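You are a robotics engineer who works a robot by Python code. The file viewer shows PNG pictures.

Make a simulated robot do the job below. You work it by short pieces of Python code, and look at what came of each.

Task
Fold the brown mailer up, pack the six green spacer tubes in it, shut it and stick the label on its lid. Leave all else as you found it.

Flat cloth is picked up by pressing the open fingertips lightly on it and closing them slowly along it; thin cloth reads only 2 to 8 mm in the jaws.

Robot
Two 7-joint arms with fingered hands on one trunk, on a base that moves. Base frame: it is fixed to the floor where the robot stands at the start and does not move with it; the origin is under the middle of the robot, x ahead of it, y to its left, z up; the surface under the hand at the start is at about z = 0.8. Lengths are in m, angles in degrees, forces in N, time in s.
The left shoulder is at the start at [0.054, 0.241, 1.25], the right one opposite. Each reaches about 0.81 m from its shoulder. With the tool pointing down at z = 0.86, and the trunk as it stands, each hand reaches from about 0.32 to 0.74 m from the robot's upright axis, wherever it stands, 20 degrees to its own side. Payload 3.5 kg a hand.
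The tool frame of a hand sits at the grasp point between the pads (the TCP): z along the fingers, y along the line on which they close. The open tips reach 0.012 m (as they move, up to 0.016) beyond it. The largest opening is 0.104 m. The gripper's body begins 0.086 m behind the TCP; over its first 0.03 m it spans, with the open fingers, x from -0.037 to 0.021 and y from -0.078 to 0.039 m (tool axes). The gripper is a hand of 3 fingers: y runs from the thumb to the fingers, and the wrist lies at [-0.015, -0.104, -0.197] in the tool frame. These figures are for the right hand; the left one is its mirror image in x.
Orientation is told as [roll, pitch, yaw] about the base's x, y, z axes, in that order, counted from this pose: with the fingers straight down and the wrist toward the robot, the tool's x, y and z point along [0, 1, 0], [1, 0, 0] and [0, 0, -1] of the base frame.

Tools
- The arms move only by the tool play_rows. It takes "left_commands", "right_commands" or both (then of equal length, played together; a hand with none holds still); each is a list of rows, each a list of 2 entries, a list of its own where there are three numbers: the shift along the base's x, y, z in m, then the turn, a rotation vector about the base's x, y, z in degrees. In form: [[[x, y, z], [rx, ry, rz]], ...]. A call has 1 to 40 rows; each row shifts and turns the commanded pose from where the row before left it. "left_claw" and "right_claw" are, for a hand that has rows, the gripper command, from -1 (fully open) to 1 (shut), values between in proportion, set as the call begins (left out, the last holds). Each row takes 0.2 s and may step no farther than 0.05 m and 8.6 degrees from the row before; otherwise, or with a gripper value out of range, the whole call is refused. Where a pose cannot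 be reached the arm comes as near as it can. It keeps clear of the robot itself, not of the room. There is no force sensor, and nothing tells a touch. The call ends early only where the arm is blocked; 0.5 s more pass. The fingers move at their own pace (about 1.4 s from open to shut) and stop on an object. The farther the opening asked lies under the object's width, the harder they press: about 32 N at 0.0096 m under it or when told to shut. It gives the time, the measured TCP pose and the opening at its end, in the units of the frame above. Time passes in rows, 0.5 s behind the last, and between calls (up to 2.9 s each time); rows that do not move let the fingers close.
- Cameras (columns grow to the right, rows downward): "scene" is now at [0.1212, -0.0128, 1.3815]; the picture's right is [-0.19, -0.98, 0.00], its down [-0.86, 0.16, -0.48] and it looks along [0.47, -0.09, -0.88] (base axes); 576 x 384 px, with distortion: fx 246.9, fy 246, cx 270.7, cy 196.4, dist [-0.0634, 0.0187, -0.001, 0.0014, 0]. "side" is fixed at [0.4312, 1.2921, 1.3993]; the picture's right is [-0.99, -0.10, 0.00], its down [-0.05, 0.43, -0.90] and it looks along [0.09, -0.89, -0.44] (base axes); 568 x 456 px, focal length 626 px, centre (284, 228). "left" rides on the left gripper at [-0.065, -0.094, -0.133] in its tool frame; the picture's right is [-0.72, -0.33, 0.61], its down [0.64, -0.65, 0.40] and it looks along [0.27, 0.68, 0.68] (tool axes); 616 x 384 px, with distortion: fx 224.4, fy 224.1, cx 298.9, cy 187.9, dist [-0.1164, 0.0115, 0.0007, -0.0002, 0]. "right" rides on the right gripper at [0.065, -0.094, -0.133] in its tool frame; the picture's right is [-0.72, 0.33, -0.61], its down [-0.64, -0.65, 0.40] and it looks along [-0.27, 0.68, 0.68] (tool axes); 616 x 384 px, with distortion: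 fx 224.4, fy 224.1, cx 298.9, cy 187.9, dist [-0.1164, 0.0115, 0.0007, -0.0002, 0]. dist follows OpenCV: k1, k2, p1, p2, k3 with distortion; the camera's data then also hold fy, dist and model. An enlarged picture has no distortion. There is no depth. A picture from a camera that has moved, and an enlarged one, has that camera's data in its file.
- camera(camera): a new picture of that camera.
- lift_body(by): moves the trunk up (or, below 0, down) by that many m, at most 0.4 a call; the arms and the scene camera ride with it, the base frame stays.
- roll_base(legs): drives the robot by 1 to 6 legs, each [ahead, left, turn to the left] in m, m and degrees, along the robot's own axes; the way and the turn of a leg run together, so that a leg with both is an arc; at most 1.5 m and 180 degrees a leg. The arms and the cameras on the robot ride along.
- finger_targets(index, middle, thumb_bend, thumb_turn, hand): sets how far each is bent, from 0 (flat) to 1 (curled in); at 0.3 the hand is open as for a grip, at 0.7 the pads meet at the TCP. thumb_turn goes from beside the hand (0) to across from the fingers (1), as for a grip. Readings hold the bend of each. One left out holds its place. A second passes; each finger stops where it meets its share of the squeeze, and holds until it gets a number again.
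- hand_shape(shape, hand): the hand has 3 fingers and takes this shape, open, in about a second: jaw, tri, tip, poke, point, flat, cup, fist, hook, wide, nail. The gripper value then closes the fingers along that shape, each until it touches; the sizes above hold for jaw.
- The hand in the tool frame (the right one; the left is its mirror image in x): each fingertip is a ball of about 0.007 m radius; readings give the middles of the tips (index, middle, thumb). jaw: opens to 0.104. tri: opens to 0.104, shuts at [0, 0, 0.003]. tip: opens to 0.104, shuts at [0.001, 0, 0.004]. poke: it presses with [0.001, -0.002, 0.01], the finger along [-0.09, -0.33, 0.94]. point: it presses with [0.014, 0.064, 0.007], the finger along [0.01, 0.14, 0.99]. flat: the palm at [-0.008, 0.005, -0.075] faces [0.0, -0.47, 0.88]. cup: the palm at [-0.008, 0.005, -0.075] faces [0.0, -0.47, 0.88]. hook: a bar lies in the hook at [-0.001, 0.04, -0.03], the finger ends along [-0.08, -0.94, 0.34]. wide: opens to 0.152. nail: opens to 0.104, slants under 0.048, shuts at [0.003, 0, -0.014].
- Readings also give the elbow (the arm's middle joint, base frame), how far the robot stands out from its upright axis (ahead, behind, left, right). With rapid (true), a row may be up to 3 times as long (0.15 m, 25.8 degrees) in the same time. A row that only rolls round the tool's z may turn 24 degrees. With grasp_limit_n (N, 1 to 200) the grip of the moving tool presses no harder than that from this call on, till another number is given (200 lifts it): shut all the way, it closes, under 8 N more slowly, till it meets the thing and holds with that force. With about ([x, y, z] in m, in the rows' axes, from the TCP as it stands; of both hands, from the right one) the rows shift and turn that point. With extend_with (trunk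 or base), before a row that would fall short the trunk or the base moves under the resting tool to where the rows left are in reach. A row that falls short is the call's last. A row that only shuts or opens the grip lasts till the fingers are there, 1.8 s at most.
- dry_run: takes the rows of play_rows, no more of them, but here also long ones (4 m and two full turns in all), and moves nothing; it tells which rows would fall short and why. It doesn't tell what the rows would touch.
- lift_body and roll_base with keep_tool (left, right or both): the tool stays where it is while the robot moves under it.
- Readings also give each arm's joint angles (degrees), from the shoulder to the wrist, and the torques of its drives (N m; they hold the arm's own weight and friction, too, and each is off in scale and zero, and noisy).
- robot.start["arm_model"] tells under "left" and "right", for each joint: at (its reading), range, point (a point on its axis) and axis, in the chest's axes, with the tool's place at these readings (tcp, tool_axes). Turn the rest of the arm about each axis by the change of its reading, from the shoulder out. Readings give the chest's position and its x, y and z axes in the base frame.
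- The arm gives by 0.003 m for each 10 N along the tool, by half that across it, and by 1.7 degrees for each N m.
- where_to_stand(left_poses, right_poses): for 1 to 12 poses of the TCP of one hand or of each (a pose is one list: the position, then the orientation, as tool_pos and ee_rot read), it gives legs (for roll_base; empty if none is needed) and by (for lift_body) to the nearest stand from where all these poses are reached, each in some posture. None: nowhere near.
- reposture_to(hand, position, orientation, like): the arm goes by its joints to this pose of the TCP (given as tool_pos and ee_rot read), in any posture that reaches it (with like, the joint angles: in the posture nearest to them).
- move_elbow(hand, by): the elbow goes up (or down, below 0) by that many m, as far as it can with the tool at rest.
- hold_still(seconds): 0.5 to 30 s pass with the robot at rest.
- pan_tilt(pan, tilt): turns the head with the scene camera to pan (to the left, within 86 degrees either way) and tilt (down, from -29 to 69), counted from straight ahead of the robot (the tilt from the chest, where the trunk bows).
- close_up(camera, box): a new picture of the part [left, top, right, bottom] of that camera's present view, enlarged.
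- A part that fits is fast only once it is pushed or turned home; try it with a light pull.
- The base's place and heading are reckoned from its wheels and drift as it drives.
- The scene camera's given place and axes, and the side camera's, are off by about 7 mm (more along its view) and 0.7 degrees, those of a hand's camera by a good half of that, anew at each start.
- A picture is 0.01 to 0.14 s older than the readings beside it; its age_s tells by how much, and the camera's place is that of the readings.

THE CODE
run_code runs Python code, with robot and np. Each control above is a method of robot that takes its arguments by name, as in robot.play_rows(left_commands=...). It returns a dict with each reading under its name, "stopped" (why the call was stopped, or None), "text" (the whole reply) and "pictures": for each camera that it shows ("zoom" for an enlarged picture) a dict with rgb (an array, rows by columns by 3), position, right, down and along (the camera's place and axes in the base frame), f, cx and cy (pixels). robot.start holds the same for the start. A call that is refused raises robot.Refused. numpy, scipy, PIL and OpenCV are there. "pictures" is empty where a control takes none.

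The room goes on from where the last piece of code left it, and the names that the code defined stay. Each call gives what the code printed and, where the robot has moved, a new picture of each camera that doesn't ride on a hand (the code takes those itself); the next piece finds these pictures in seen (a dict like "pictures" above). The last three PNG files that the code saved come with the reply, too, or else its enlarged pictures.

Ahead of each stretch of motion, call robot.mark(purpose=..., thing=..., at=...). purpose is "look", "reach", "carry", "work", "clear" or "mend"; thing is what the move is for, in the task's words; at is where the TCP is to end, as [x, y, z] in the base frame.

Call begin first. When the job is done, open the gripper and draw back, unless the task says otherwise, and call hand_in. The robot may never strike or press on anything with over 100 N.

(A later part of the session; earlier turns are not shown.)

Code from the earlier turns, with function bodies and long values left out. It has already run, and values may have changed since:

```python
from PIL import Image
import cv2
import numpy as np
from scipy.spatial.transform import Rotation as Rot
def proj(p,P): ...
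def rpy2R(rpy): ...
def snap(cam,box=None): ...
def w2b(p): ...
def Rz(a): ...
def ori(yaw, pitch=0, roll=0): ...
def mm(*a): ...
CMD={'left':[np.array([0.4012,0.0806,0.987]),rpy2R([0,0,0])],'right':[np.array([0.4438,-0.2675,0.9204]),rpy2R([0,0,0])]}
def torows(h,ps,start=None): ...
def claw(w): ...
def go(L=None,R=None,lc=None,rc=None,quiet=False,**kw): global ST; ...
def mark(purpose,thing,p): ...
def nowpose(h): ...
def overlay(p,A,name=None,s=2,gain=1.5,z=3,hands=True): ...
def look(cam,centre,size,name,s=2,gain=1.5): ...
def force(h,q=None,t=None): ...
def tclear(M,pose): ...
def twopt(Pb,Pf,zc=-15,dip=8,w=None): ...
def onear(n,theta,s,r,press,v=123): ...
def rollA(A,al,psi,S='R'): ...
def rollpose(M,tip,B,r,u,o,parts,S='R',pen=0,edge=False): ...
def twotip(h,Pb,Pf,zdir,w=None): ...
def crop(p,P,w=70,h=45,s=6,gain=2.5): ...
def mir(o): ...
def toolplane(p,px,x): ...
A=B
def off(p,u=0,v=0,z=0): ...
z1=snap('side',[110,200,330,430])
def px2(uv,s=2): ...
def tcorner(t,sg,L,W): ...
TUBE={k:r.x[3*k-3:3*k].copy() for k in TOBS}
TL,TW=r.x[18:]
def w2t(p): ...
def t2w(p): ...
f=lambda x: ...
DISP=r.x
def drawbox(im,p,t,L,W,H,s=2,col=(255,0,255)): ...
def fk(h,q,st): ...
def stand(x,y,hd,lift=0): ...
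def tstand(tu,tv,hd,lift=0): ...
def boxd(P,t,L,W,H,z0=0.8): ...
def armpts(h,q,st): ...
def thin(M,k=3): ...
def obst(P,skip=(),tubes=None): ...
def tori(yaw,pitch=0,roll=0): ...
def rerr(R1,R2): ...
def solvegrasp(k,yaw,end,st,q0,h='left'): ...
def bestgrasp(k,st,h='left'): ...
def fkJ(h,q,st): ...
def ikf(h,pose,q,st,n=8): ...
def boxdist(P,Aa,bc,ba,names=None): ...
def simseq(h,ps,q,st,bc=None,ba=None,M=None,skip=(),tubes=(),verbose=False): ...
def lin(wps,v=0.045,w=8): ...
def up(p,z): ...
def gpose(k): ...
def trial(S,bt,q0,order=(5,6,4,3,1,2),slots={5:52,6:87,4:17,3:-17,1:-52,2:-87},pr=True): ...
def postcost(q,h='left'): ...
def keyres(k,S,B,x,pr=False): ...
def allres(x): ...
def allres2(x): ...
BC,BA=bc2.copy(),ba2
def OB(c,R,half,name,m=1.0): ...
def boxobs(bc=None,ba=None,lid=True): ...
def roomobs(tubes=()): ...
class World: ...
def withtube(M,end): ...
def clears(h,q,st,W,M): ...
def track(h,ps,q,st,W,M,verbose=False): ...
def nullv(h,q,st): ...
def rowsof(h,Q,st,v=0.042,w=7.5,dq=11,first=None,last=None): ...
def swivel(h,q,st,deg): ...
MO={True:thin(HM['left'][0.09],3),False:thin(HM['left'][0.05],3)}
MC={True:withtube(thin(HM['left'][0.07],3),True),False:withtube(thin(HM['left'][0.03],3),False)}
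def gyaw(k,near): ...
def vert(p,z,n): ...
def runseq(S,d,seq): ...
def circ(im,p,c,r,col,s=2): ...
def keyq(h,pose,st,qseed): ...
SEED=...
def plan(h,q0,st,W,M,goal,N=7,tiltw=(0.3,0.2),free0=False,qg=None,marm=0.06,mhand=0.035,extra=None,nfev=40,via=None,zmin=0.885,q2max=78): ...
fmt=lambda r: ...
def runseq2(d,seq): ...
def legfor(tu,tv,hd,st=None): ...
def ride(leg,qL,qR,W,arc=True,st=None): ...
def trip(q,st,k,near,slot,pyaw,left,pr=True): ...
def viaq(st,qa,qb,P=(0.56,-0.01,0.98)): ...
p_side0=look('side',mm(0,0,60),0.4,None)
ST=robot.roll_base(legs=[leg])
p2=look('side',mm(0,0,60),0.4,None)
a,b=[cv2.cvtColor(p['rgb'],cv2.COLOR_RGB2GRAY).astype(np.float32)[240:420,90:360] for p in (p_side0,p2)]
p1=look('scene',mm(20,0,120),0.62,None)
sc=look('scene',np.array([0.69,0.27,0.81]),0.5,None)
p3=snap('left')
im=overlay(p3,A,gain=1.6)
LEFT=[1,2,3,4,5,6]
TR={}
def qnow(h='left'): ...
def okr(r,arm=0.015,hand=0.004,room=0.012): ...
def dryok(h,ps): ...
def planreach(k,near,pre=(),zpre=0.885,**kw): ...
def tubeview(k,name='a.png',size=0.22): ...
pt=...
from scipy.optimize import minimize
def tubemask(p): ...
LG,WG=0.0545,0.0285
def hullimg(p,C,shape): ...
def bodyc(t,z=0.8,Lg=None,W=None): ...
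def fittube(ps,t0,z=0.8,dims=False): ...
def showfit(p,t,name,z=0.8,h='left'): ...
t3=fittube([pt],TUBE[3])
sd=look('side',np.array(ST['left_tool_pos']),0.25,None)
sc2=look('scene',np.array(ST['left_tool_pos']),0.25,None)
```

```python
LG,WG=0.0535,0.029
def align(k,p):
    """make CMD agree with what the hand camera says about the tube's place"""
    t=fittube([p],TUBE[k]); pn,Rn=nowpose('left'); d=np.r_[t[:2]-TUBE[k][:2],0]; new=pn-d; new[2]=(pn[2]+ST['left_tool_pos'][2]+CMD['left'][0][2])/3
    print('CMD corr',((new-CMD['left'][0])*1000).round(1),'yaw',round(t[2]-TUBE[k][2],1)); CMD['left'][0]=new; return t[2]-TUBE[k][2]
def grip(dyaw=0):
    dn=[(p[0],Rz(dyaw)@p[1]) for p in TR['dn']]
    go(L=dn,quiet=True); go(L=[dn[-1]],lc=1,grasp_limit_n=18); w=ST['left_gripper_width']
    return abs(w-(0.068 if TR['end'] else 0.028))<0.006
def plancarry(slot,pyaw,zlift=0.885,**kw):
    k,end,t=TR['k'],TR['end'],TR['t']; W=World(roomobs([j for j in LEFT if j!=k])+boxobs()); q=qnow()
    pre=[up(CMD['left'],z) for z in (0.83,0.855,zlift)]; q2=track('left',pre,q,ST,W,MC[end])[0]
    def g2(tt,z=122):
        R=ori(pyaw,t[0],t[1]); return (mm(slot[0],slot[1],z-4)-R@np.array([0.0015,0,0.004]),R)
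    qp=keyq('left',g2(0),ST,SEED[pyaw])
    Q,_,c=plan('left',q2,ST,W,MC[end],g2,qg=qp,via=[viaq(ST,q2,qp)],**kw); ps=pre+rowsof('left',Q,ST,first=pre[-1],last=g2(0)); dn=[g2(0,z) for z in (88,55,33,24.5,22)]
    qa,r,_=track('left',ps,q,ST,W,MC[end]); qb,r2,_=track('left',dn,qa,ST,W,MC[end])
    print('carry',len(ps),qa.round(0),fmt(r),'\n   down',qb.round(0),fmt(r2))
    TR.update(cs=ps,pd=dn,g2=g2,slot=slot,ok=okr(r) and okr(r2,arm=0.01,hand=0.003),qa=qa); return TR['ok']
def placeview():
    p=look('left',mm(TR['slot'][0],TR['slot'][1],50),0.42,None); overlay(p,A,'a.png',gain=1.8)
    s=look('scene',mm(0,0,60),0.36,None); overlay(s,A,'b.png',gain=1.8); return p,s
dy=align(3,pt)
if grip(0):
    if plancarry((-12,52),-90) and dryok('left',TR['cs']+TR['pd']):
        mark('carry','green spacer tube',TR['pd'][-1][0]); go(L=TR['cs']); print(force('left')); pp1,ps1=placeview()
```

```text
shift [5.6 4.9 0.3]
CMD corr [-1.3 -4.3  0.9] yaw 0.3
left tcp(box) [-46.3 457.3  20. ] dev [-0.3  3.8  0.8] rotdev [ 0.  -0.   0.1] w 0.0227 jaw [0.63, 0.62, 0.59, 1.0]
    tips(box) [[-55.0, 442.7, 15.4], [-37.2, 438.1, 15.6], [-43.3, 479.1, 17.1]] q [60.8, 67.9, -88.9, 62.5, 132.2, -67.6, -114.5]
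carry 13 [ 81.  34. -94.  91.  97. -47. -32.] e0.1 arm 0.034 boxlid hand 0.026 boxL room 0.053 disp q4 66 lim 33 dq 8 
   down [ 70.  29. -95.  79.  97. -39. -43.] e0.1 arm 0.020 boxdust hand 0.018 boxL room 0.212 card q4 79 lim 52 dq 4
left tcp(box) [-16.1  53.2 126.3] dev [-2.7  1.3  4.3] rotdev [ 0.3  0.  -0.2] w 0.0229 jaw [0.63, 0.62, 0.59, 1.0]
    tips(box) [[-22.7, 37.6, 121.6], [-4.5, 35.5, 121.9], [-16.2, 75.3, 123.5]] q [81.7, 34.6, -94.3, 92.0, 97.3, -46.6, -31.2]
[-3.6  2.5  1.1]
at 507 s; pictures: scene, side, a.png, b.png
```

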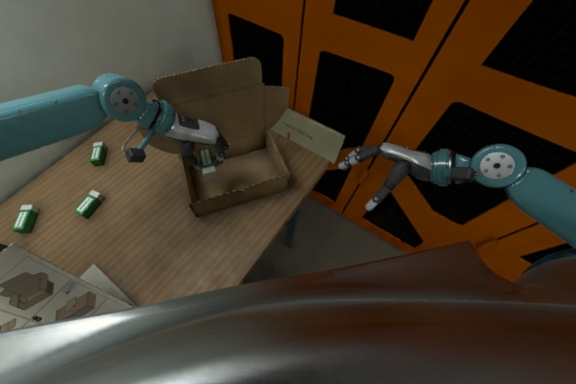

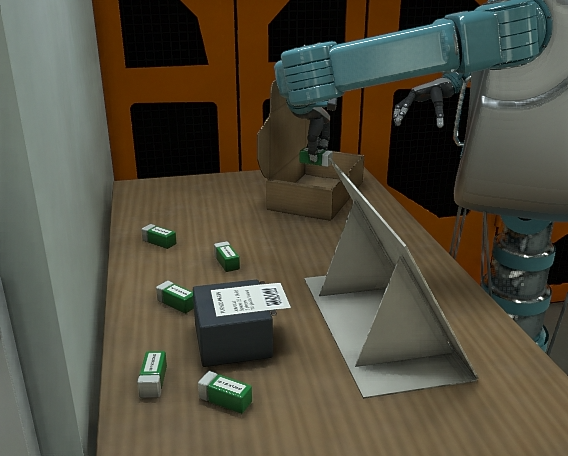

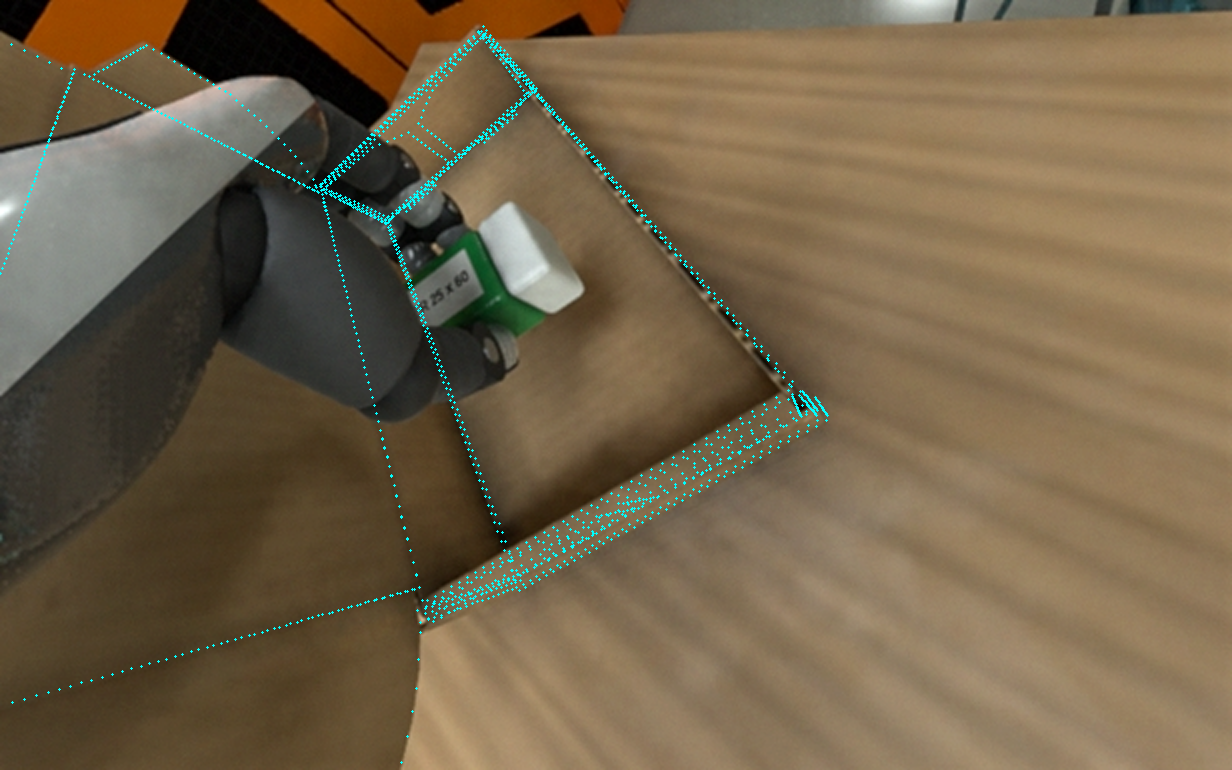

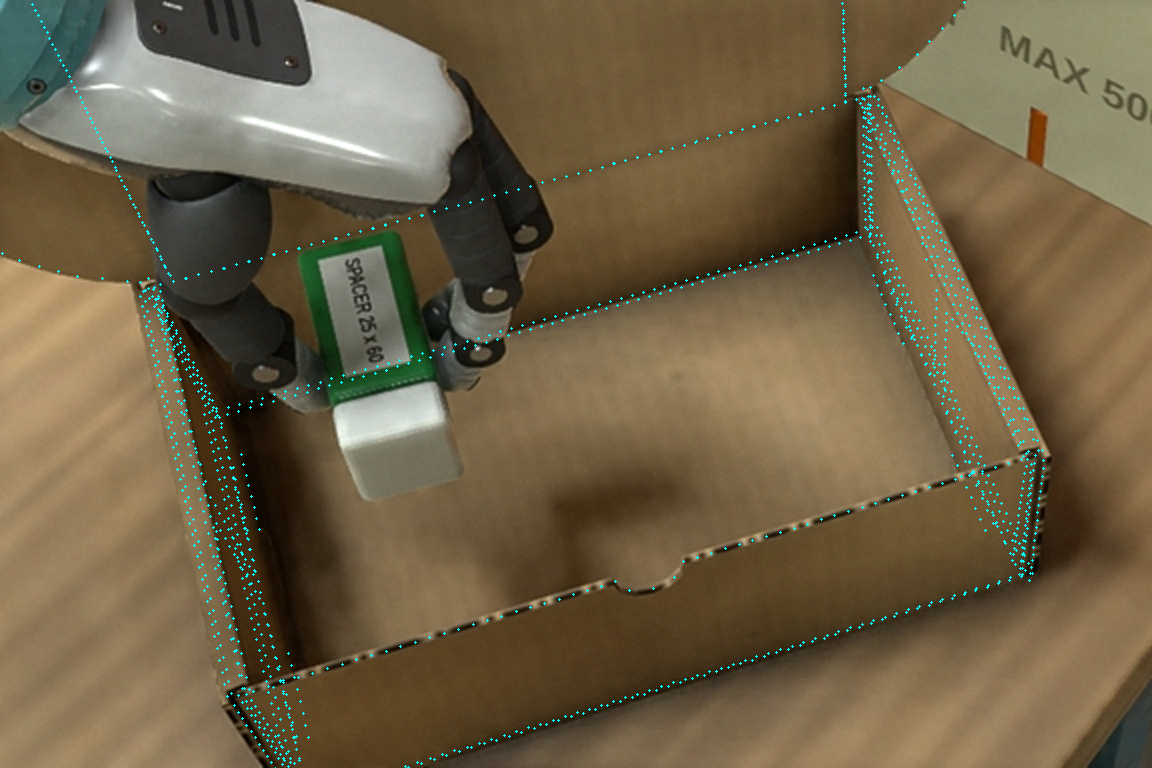

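```python
def heldfit(ps,zg):
    pn=np.array(ST['left_tool_pos']); R=rpy2R(ST['left_ee_rot']); k=TR['k']
    yaw=TUBE[k][2]+np.degrees(Rot.from_matrix(R@TR['dn'][-1][1].T).as_rotvec()[2]); c=pn+R@np.array([0.0015,0,0.004]); z=pn[2]-zg+0.8
    t=fittube(ps,[c[0],c[1],yaw],z); return t,z
def tb(t): return np.r_[w2b(np.r_[t[:2],0.8])[:2]*1000,(t[2]-BA+90)%180-90].round(1)
TR['zg']=0.8200
t,z=heldfit([ps1],TR['zg']); print(tb(t)); t2,_=heldfit([pp1],TR['zg']); print(tb(t2)); showfit(ps1,t,'a.png',z)
def setdown(t,target,open_w,dz=-0.0005):
    cur=tb(t); d=Rz(BA)@np.r_[(np.array(target[:2])-cur[:2])/1000,0]; R=Rz(-cur[2])@CMD['left'][1]
    zend=CMD['left'][0][2]-(ST['left_tool_pos'][2]-(TR['zg']+0.003))+dz; P=CMD['left'][0]+d
    dn=[(np.r_[P[:2],zz],R) for zz in (zend+0.068,zend+0.034,zend+0.012,zend+0.003,zend)]
    go(L=dn); print('z above grasp height+3mm',round((ST['left_tool_pos'][2]-TR['zg']-0.003)*1000,1),force('left'))
    go(L=[dn[-1]],lc=claw(open_w),quiet=True)
setdown(t,(-8,53),0.045)
s=look('scene',mm(0,0,40),0.3,None); PL={3:fittube([s],np.r_[mm(-8,53,0)[:2],t[2]],0.803)}; print(tb(PL[3])); showfit(s,PL[3],'b.png',0.803)
```

```text
shift [ 1.1  2.8 -1.9]
[-14.4  56.3  -2.1]
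shift [ 4.2  1.6 -0.9]
[-11.2  56.   -1.1]
left tcp(box) [-9.7 53.2 20.8] dev [-2.6  4.6  2.6] rotdev [-0.2  0.1 -0.1] w 0.0227 jaw [0.63, 0.62, 0.58, 1.0]
    tips(box) [[-15.6, 37.4, 16.3], [2.8, 37.1, 17.6], [-10.6, 76.5, 17.6]] q [69.9, 29.0, -95.4, 77.7, 96.8, -38.5, -41.5]
z above grasp height+3mm -2.2 [-0.8 -1.3 -3.9]
shift [2.2 2.2 2.9]
[-6.5 55.7  0.8]
at 509 s; pictures: scene, side, a.png, b.png
```

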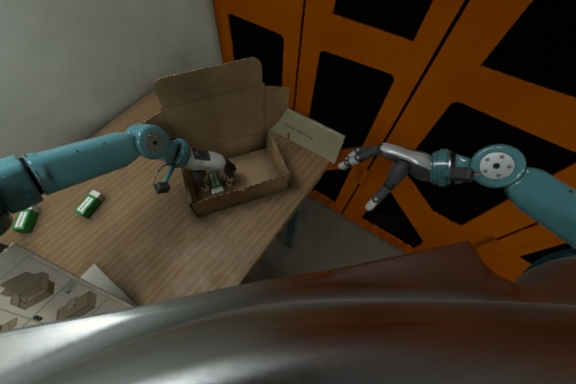

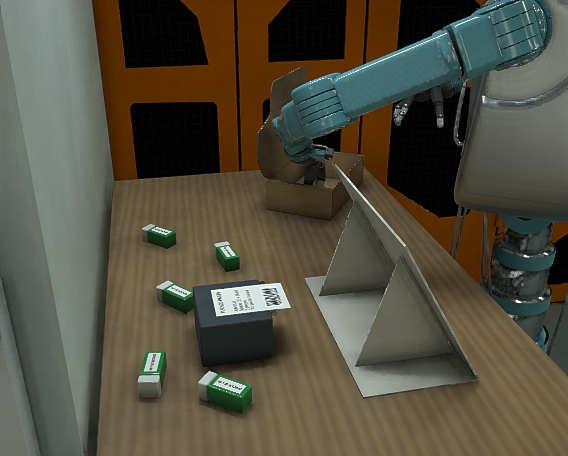

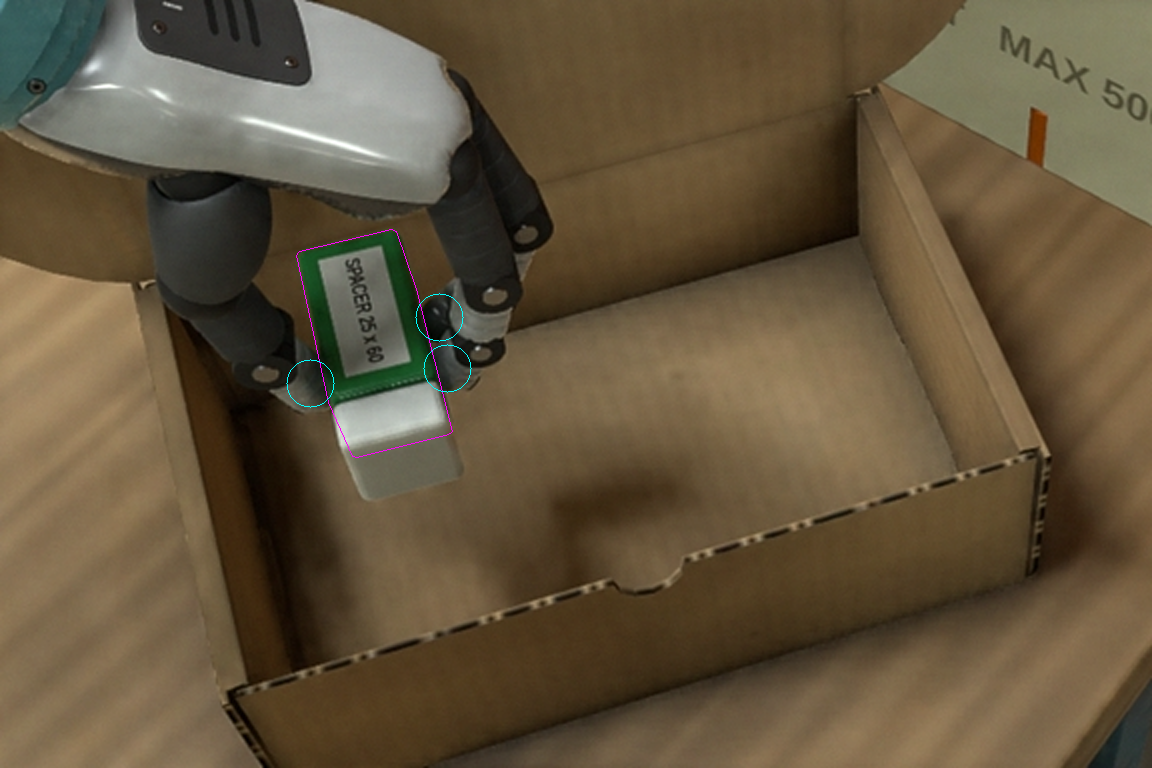

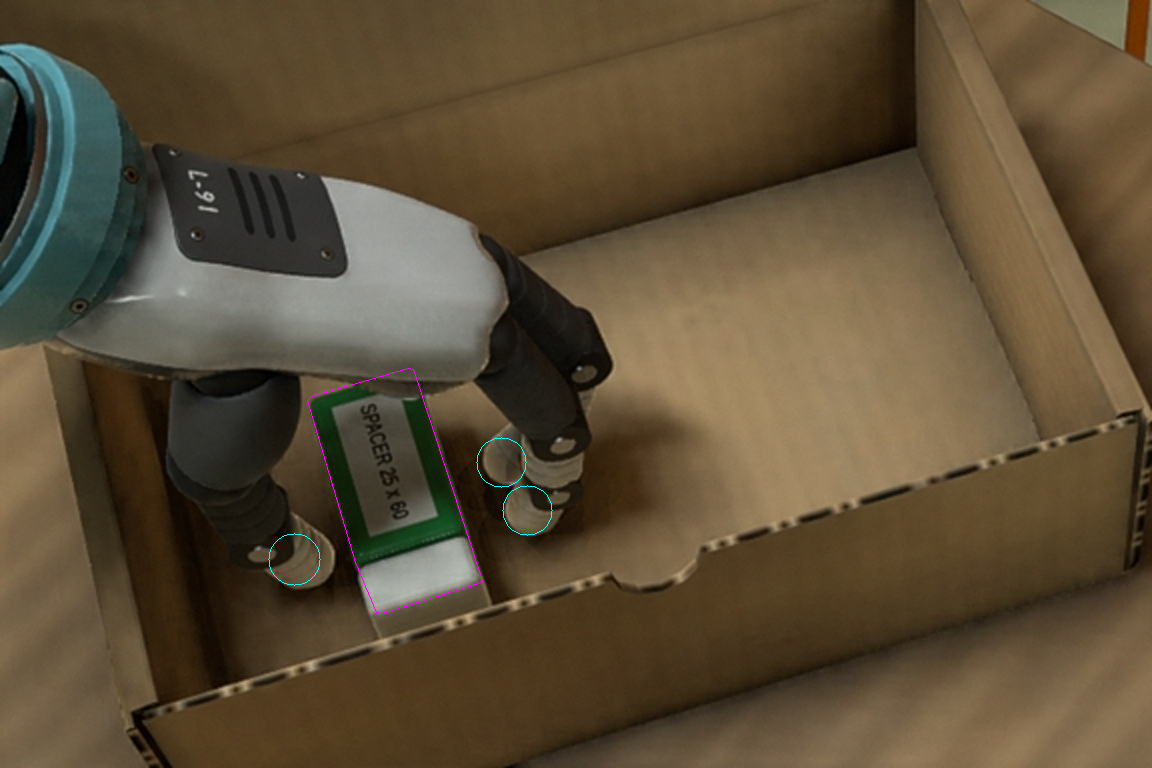

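```python
LEFT.remove(3)
def outofbox(): return [up(CMD['left'],z) for z in (0.835,0.868,0.905)]
if planreach(5,-10,pre=outofbox()) and dryok('left',TR['ps']+TR['dn']):
    mark('reach','green spacer tube',TR['dn'][-1][0]); go(L=TR['ps'],lc=claw(0.056)); pt=tubeview(5); t=fittube([pt],TUBE[5]); showfit(pt,t,'a.png')
    sd=look('side',np.array(ST['left_tool_pos']),0.3,None); showfit(sd,TUBE[5],'b.png')
    pl_=snap('left'); Image.fromarray(overlay(pl_,None)).save('c.png')
```

```text
5 yaw -10 width tilt [-2.  3.] 22 [  70.   85. -103.   56.  109.  -23.   -1.] e0.1 arm 0.018 boxdust hand 0.018 boxL room 0.028 disp q4 56 lim 44 dq 9 
   down [ 53.  75. -96.  41. 136. -18. -23.] e0.1 arm 0.068 card hand 0.029 disp room 0.029 disp q4 41 lim 28 dq 11
left tcp(box) [-18.5 754.1  86.5] dev [-0.4  5.6  1.4] rotdev [-0.2  0.2 -0.1] w 0.0545 jaw [0.49, 0.48, 0.49, 1.0]
    tips(box) [[15.7, 764.1, 80.8], [8.6, 778.9, 81.7], [-51.9, 739.3, 85.3]] q [70.6, 85.3, -103.0, 53.9, 112.4, -23.7, -4.5]
shift [ 3.9  3.8 -1. ]
at 514 s; pictures: scene, side, a.png, b.png, c.png
```

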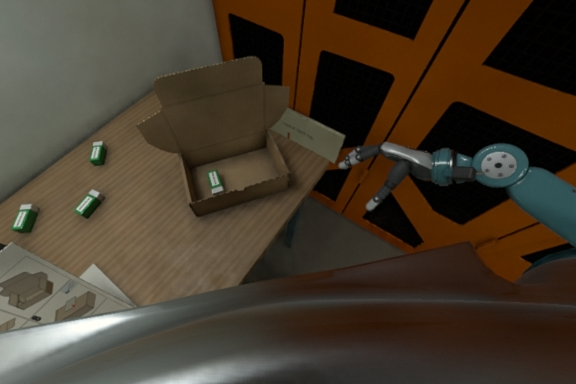

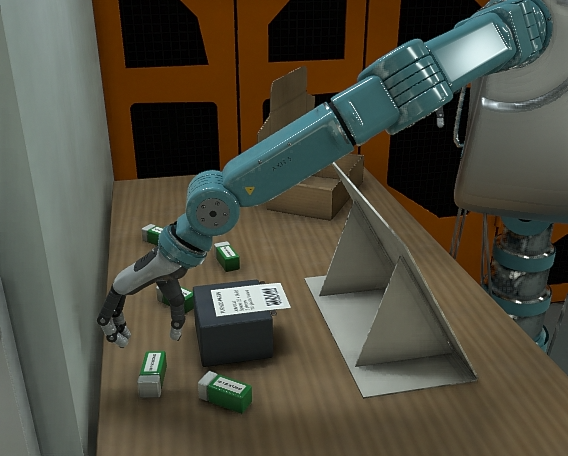

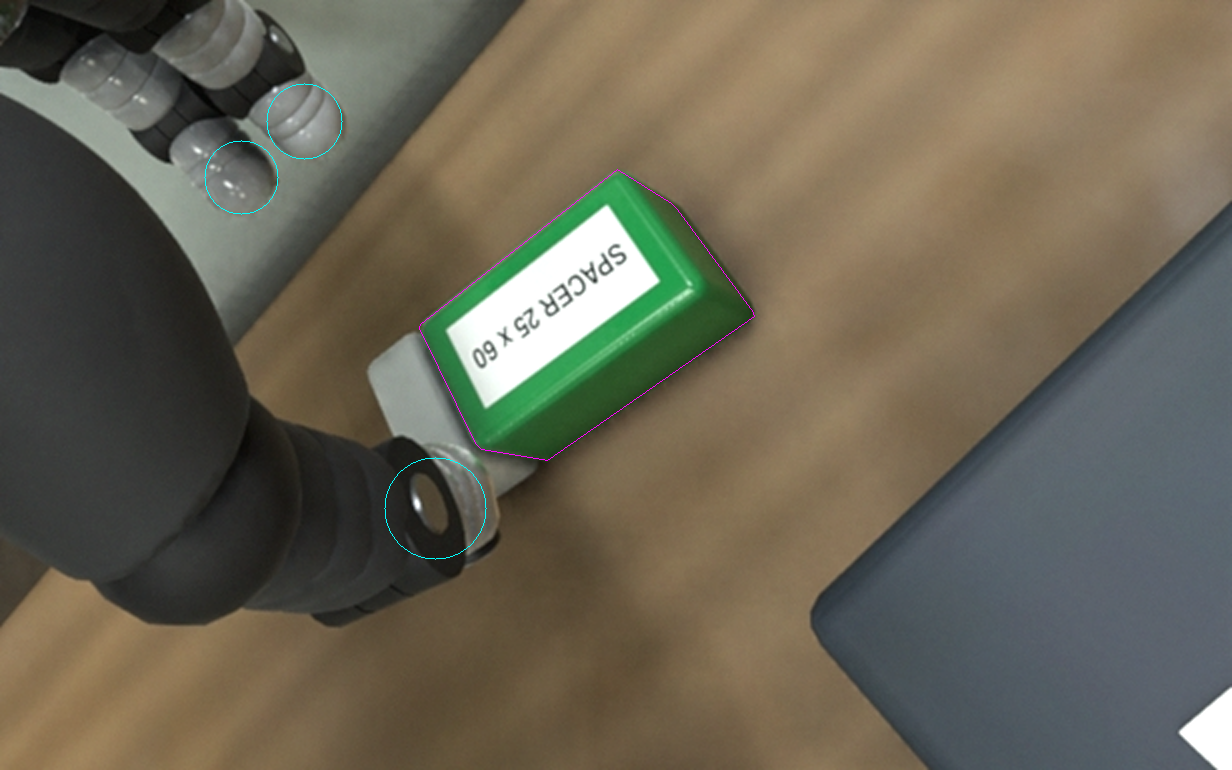

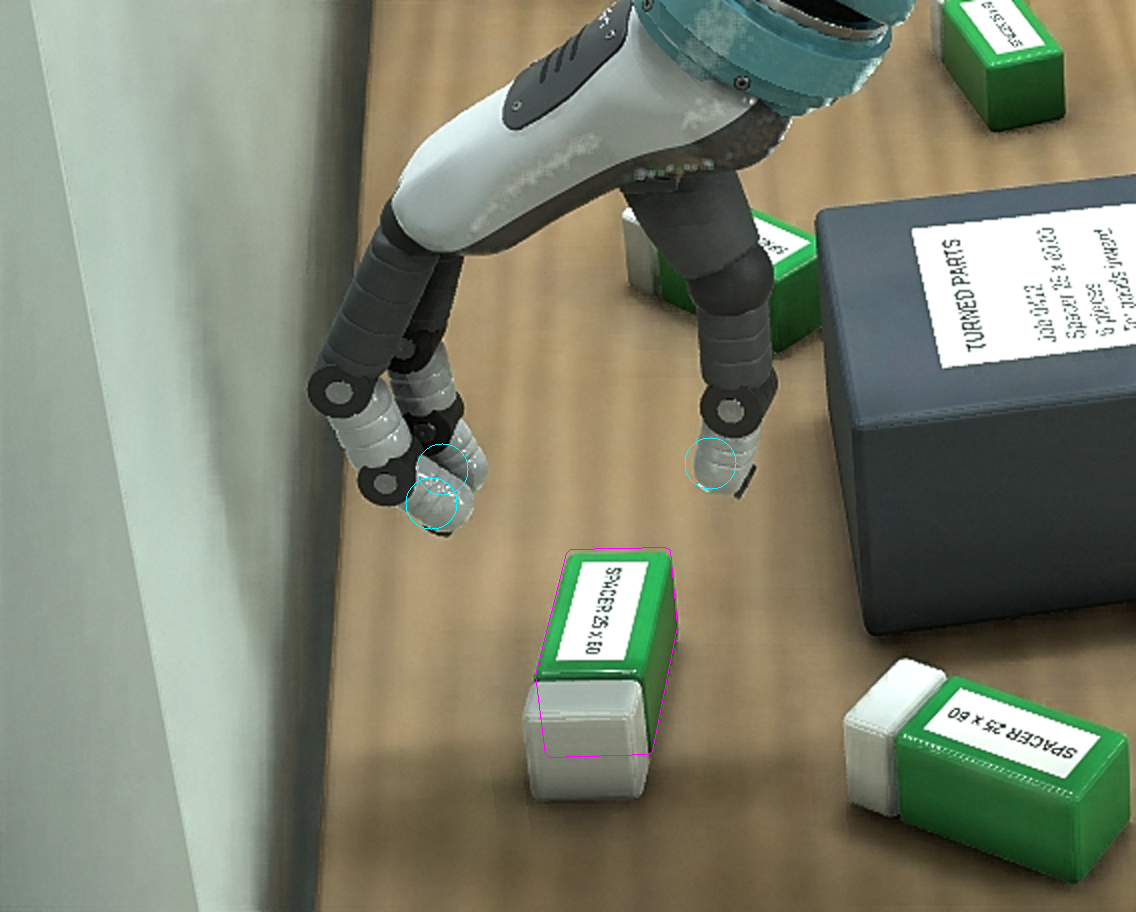

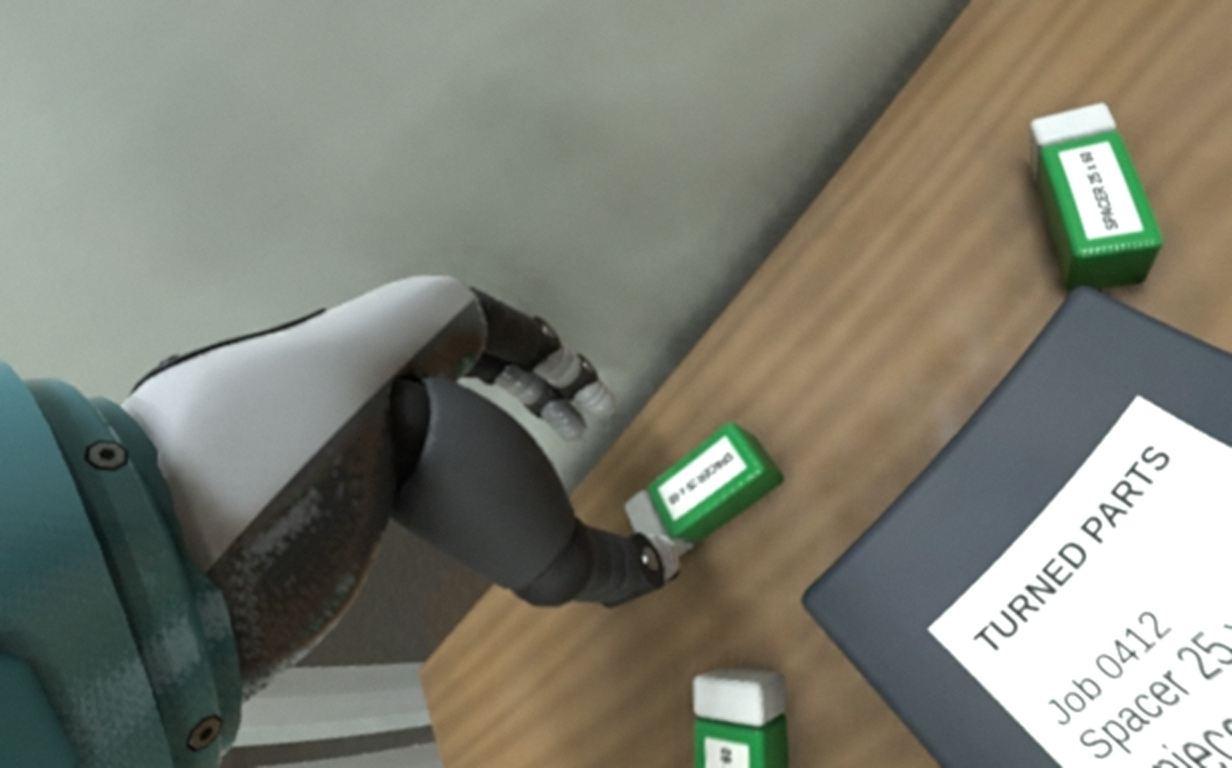

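```python
pLab1=pl_
def doplace(target,pyaw,open_w,slotoff=(0,0),**kw):
    k=TR['k']; TR['zg']=(ST['left_tool_pos'][2]+nowpose('left')[0][2]+fk('left',qnow(),ST)[0][2])/3
    if not(plancarry((target[0]+slotoff[0],target[1]+slotoff[1]),pyaw,**kw) and dryok('left',TR['cs']+TR['pd'])): print('NOT OK'); return False
    mark('carry','green spacer tube',TR['pd'][-1][0]); ok=go(L=TR['cs'])
    TR['ps1']=look('scene',mm(0,0,60),0.36,None); TR['pp1']=look('left',np.array(ST['left_tool_pos']),0.2,None); return ok
def setdown(t,target,open_w,dz=0.001):
    cur=tb(t); d=Rz(BA)@np.r_[(np.array(target[:2])-cur[:2])/1000,0]; R=Rz(-cur[2])@CMD['left'][1]; znow=(ST['left_tool_pos'][2]+nowpose('left')[0][2]+fk('left',qnow(),ST)[0][2])/3
    zend=CMD['left'][0][2]-(znow-(TR['zg']+0.003))+dz; P=CMD['left'][0]+d
    dn=[(np.r_[P[:2],zz],R) for zz in (zend+0.068,zend+0.034,zend+0.012,zend+0.003,zend)]
    go(L=dn); print('z above grasp height+3mm',round((ST['left_tool_pos'][2]-TR['zg']-0.003)*1000,1),force('left'))
    if ST['left_tool_pos'][2]-TR['zg']-0.003>0.006: print('HIGH'); return False
    go(L=[dn[-1]],lc=claw(open_w),quiet=True)
    s=look('scene',mm(0,0,40),0.3,None); k=TR['k']; PL[k]=fittube([s],np.r_[mm(target[0],target[1],0)[:2],t[2]-cur[2]],0.803); print('placed',tb(PL[k])); showfit(s,PL[k],'b.png',0.803); LEFT.remove(k); return True
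dy=align(5,pt)
if grip(dy) and doplace((-7,-13),-90,0.045,slotoff=(-3,-2)):
    t,z=heldfit([TR['ps1']],TR['zg']); print(tb(t)); showfit(TR['ps1'],t,'a.png',z)
    if np.abs(tb(t)-[-7,-13,0]).max()<9: setdown(t,(-7,-14),0.043)
```

```text
shift [ 3.9  3.8 -1. ]
CMD corr [-3.4  2.3  0.9] yaw -1.0
left tcp(box) [-14.5 751.9  19.1] dev [ 3.6  3.4 -0. ] rotdev [-0.1  0.1 -0.1] w 0.0229 jaw [0.62, 0.62, 0.59, 1.0]
    tips(box) [[2.6, 752.2, 13.0], [-3.4, 769.1, 15.2], [-35.3, 742.4, 16.2]] q [52.5, 73.3, -94.3, 37.1, 139.4, -20.3, -28.5]
carry 23 [ 81.  24. -93.  87.  87. -46. -22.] e0.1 arm 0.038 boxlid hand 0.025 disp room 0.025 disp q4 44 lim 31 dq 12 
   down [ 71.  19. -96.  74.  86. -38. -32.] e0.1 arm 0.034 boxlid hand 0.024 boxF room 0.268 card q4 74 lim 42 dq 4
left tcp(box) [ -7.6 -12.8 122.2] dev [4.1 2.3 0.3] rotdev [ 0.1 -0.3 -0. ] w 0.0199 jaw [0.62, 0.62, 0.59, 1.0]
    tips(box) [[-14.6, -28.9, 116.3], [3.6, -29.9, 118.3], [-7.9, 10.1, 119.3]] q [81.7, 23.4, -95.0, 86.0, 88.1, -44.5, -23.2]
shift [-0.2  2.3 -1.2]
[ -6.8 -10.5  -1.2]
left tcp(box) [ -7.1 -16.1  22.7] dev [ 4.9  2.5 -0.7] rotdev [-0.2 -0.2 -0.2] w 0.0198 jaw [0.62, 0.62, 0.59, 1.0]
    tips(box) [[-13.8, -32.3, 16.9], [4.5, -33.0, 18.9], [-7.7, 6.8, 19.7]] q [71.4, 18.4, -97.2, 73.6, 86.5, -36.5, -31.1]
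z above grasp height+3mm 1.1 [-4.1  4.1  1.1]
shift [ 4.5 -0.6 -0.1]
placed [ -2.5 -13.3  -0.1]
at 525 s; pictures: scene, side, a.png, b.png
```

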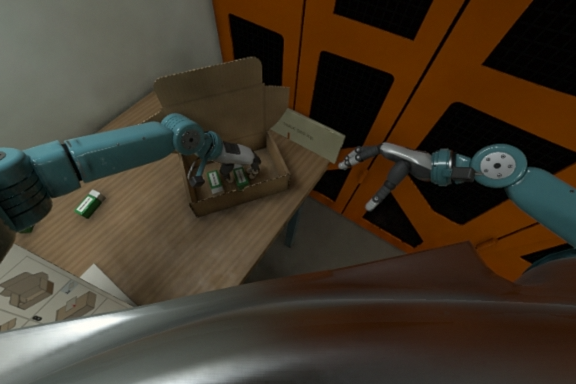

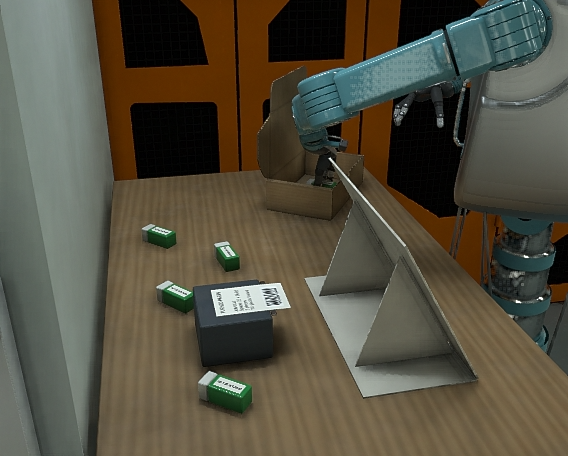

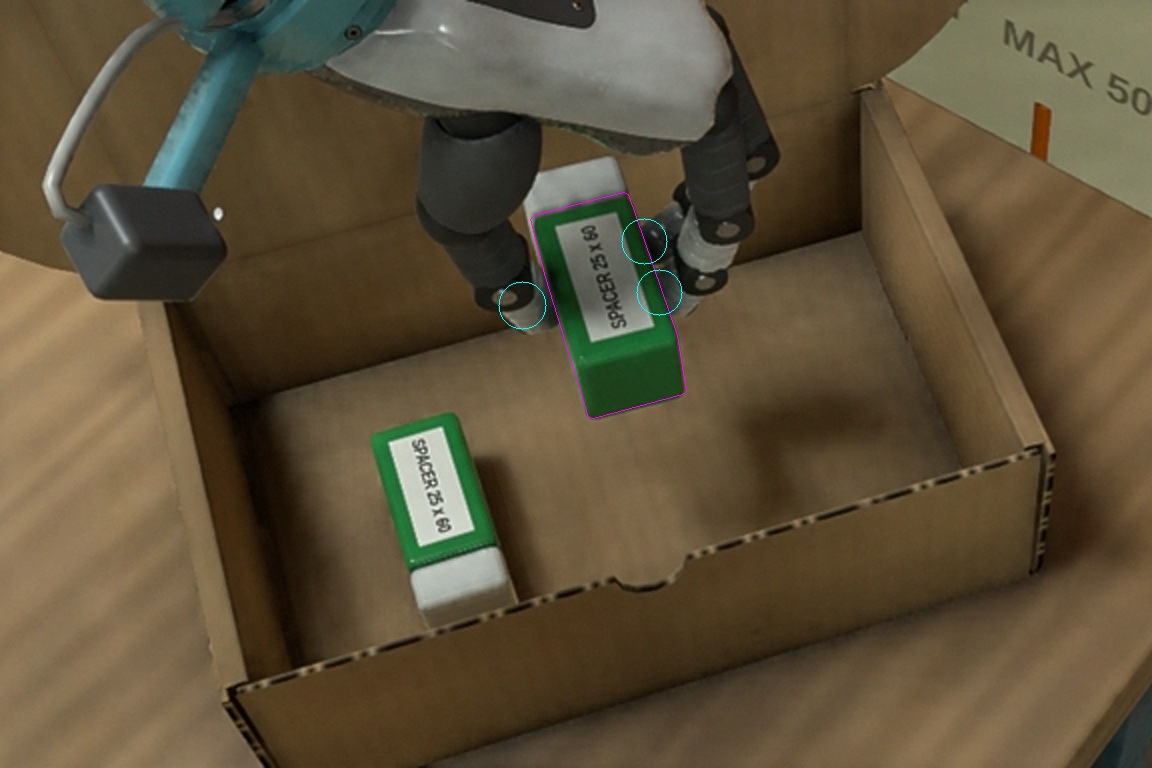

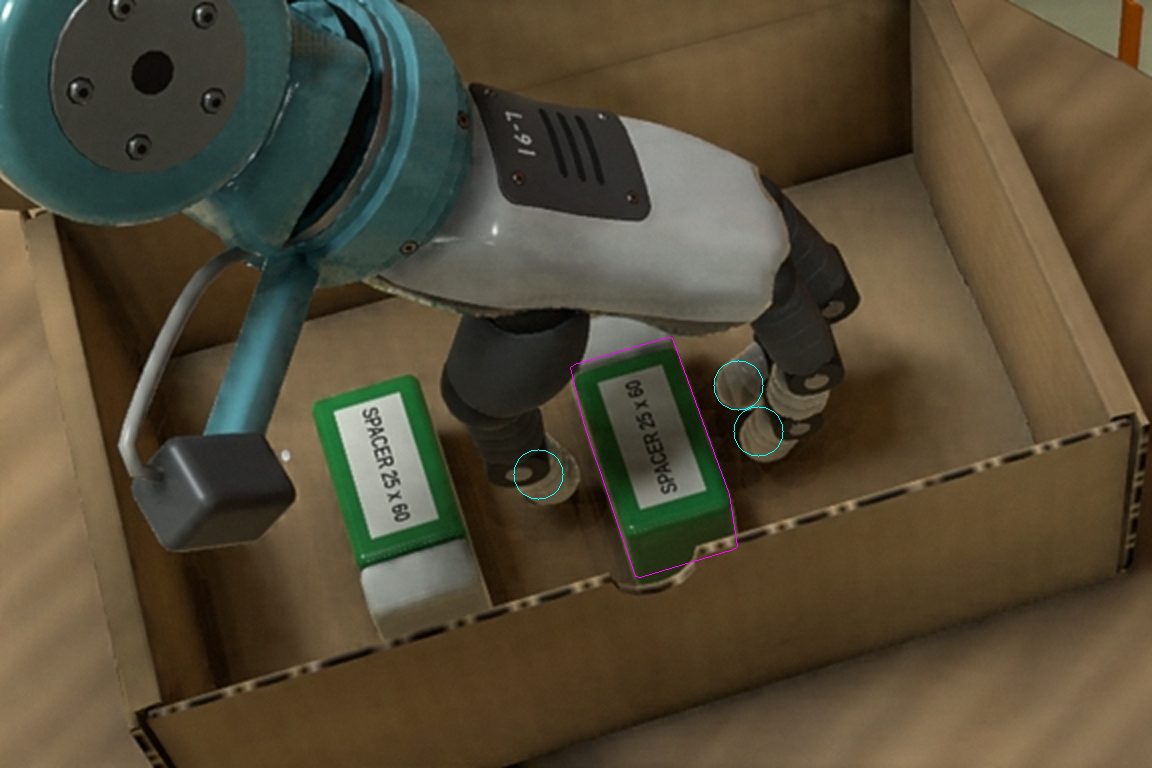

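```python
def doreach(k,near,w,split=True,**kw):
    if not(planreach(k,near,pre=outofbox(),**kw) and dryok('left',TR['ps']+TR['dn'])): print('NOT OK'); return False
    mark('reach','green spacer tube',TR['dn'][-1][0])
    if split: ok=go(L=TR['ps'][:3],quiet=True) and go(L=TR['ps'][3:],lc=claw(w))
    else: ok=go(L=TR['ps'],lc=claw(w))
    TR['pt']=tubeview(k); t=fittube([TR['pt']],TUBE[k]); showfit(TR['pt'],t,'a.png'); return ok
if doreach(4,-48,0.09):
    sd=look('side',np.array(ST['left_tool_pos']),0.3,None); showfit(sd,TUBE[4],'b.png'); pLab2=snap('left'); Image.fromarray(overlay(pLab2,None)).save('c.png')
```

```text
4 yaw -48 end tilt [-0.  1.] 17 [ 68.  80. -91.  73. 110. -27. -25.] e0.1 arm 0.036 boxlid hand 0.016 boxL room 0.021 disp q4 73 lim 42 dq 8 
   down [ 57.  72. -88.  62. 124. -21. -40.] e0.1 arm 0.069 card hand 0.018 disp room 0.018 disp q4 62 lim 40 dq 6
left tcp(box) [ 63.4 557.6  82.3] dev [ 3.5  2.5 -2.9] rotdev [-0.   0.4  0.1] w 0.0905 jaw [0.35, 0.35, 0.36, 0.98]
    tips(box) [[112.6, 540.1, 78.0], [116.7, 556.1, 77.7], [11.2, 570.2, 79.5]] q [62.5, 78.3, -84.4, 69.8, 110.4, -28.2, -27.2]
shift [ 3.1  4.4 -0.7]
at 529 s; pictures: scene, side, a.png, b.png, c.png
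```

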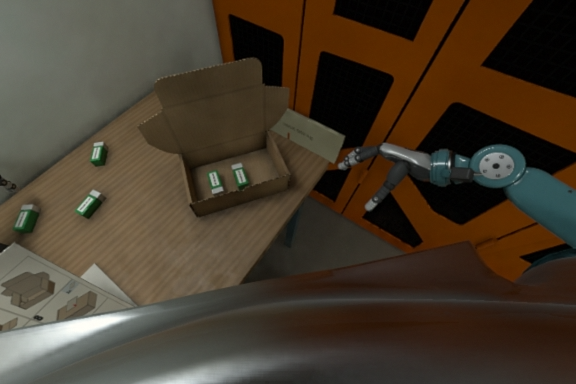

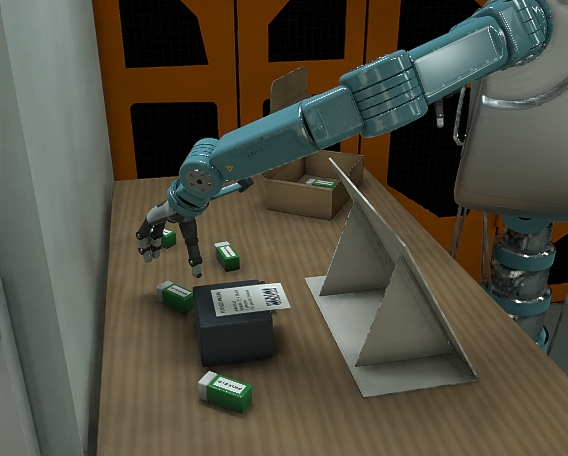

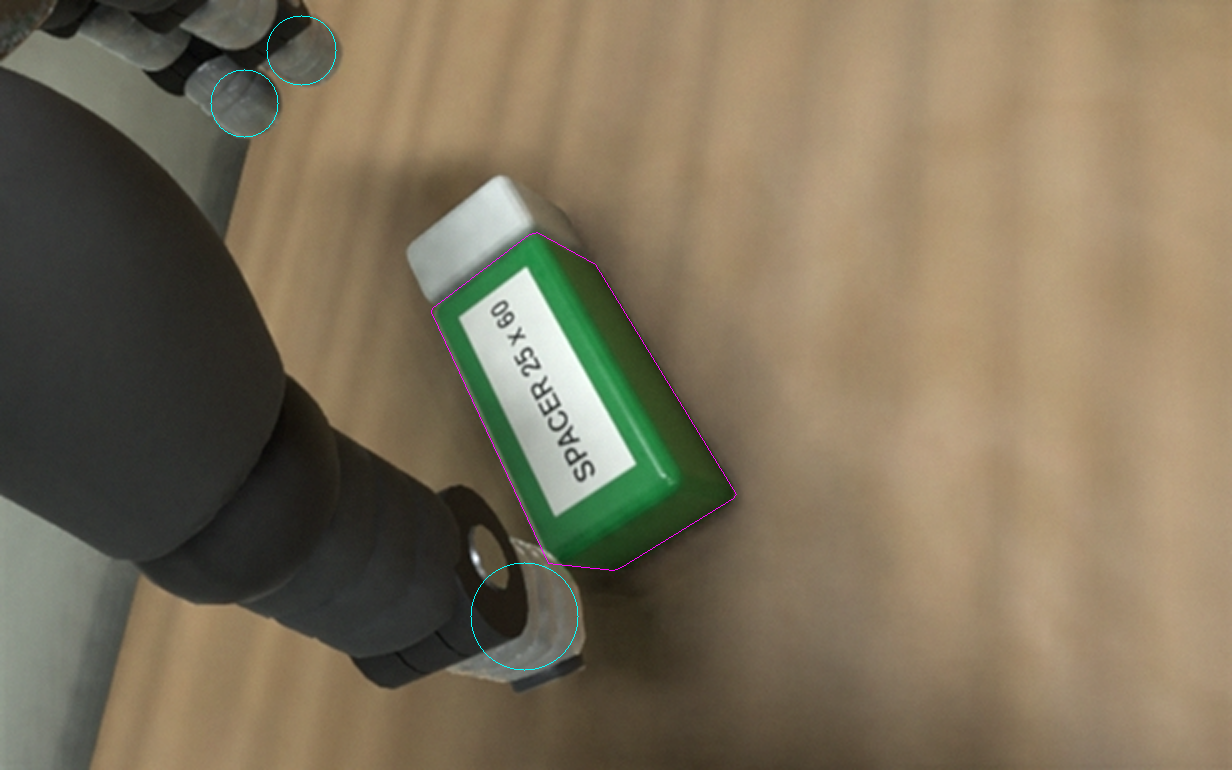

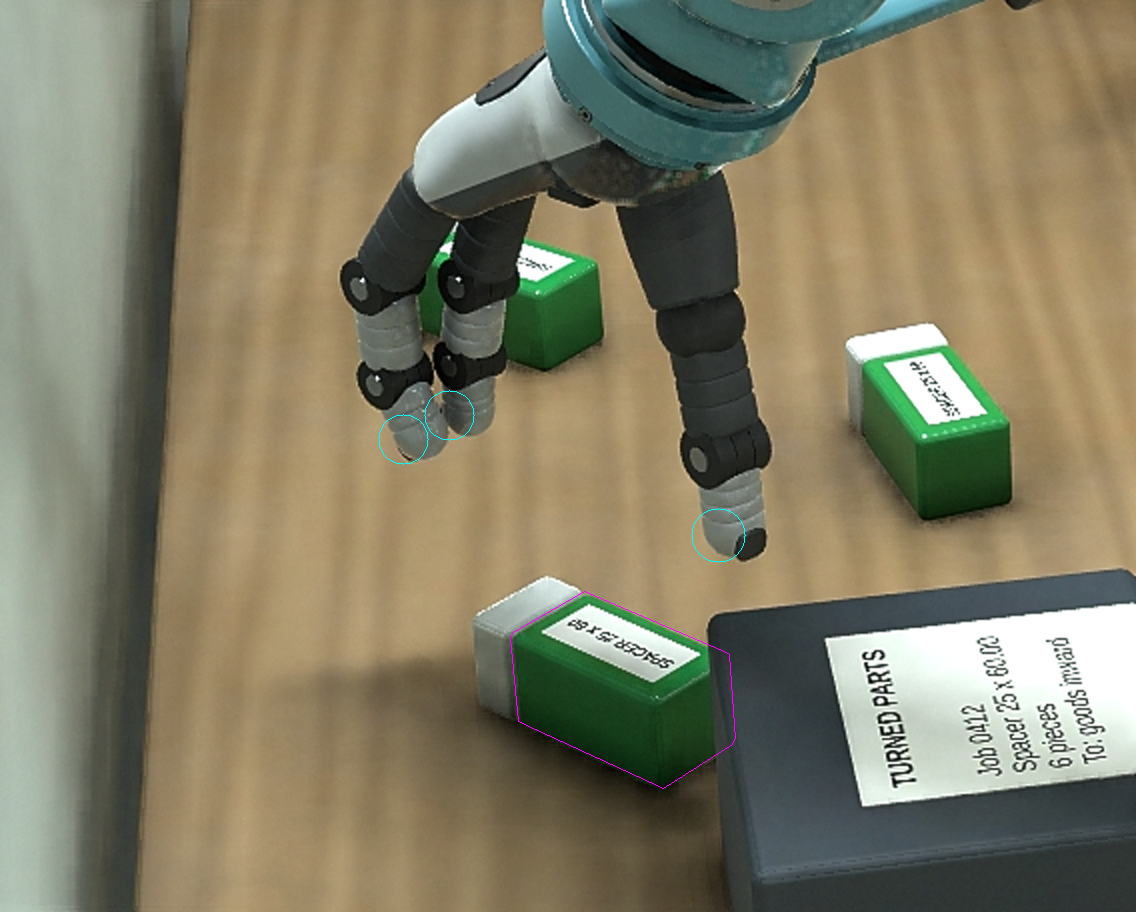

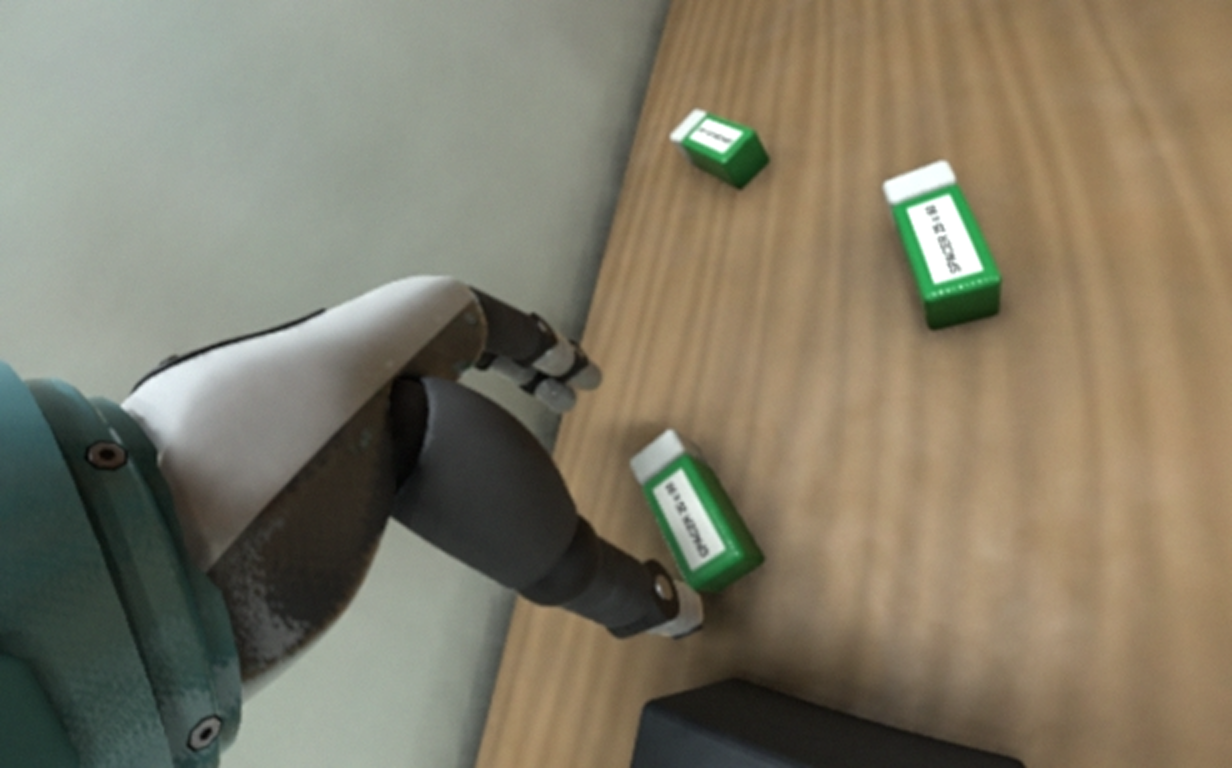

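```python
dy=align(4,TR['pt'])
def grip(dyaw=0):
    dn=[(p[0]+[0,0,0.001],Rz(dyaw)@p[1]) for p in TR['dn']]
    go(L=dn,quiet=True); go(L=[dn[-1]],lc=1,grasp_limit_n=18); w=ST['left_gripper_width']
    return abs(w-(0.065 if TR['end'] else 0.024))<0.009
if grip(dy) and doplace((-5,21.2),0,0.082,slotoff=(-3,-2)):
    t,z=heldfit([TR['ps1']],TR['zg']); print(tb(t)); showfit(TR['ps1'],t,'a.png',z)
    t2,_=heldfit([TR['pp1']],TR['zg']); print(tb(t2)); showfit(TR['pp1'],t2,'b.png',z)
    for k in PL: print(k,tb(fittube([TR['ps1']],PL[k],0.803)))
```

```text
shift [ 3.1  4.4 -0.7]
CMD corr [ 0.7 -0.9 -2. ] yaw -0.7
left tcp(box) [ 63.6 560.   22.2] dev [3.7 4.9 2. ] rotdev [0.  0.1 0. ] w 0.0677 jaw [0.43, 0.43, 0.45, 0.99]
    tips(box) [[103.0, 544.1, 17.8], [106.9, 560.9, 17.9], [25.1, 570.1, 19.7]] q [57.9, 71.4, -87.7, 59.6, 127.0, -22.9, -44.3]
carry 17 [ 78.  18. -95. 103.  35. -89.  97.] e0.0 arm 0.075 card hand 0.022 boxlid room 0.023 disp q4 64 lim 26 dq 10 
   down [  69.   14. -101.   91.   26.  -79.  100.] e0.1 arm 0.048 card hand 0.015 boxF room 0.278 card q4 91 lim 29 dq 4
left tcp(box) [ -7.   19.8 123.1] dev [1.  2.2 1.1] rotdev [-0.3  0.2  0.2] w 0.0648 jaw [0.44, 0.43, 0.47, 0.99]
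    tips(box) [[34.0, 14.5, 118.9], [34.7, 31.5, 118.7], [-46.8, 19.9, 120.6]] q [77.6, 17.7, -94.7, 102.1, 34.9, -88.8, 97.1]
shift [ 1.9 -4.6  1.1]
[-3.9 17.5  1.3]
shift [ 2.6 -3.8  0.8]
[-3.4 18.4  1. ]
shift [ 0.5  0.2 -0.6]
3 [-6.1 56.1  0.2]
shift [ 3.5 -0.5  0.5]
5 [  1.  -12.8   0.4]
at 536 s; pictures: scene, side, a.png, b.png
```

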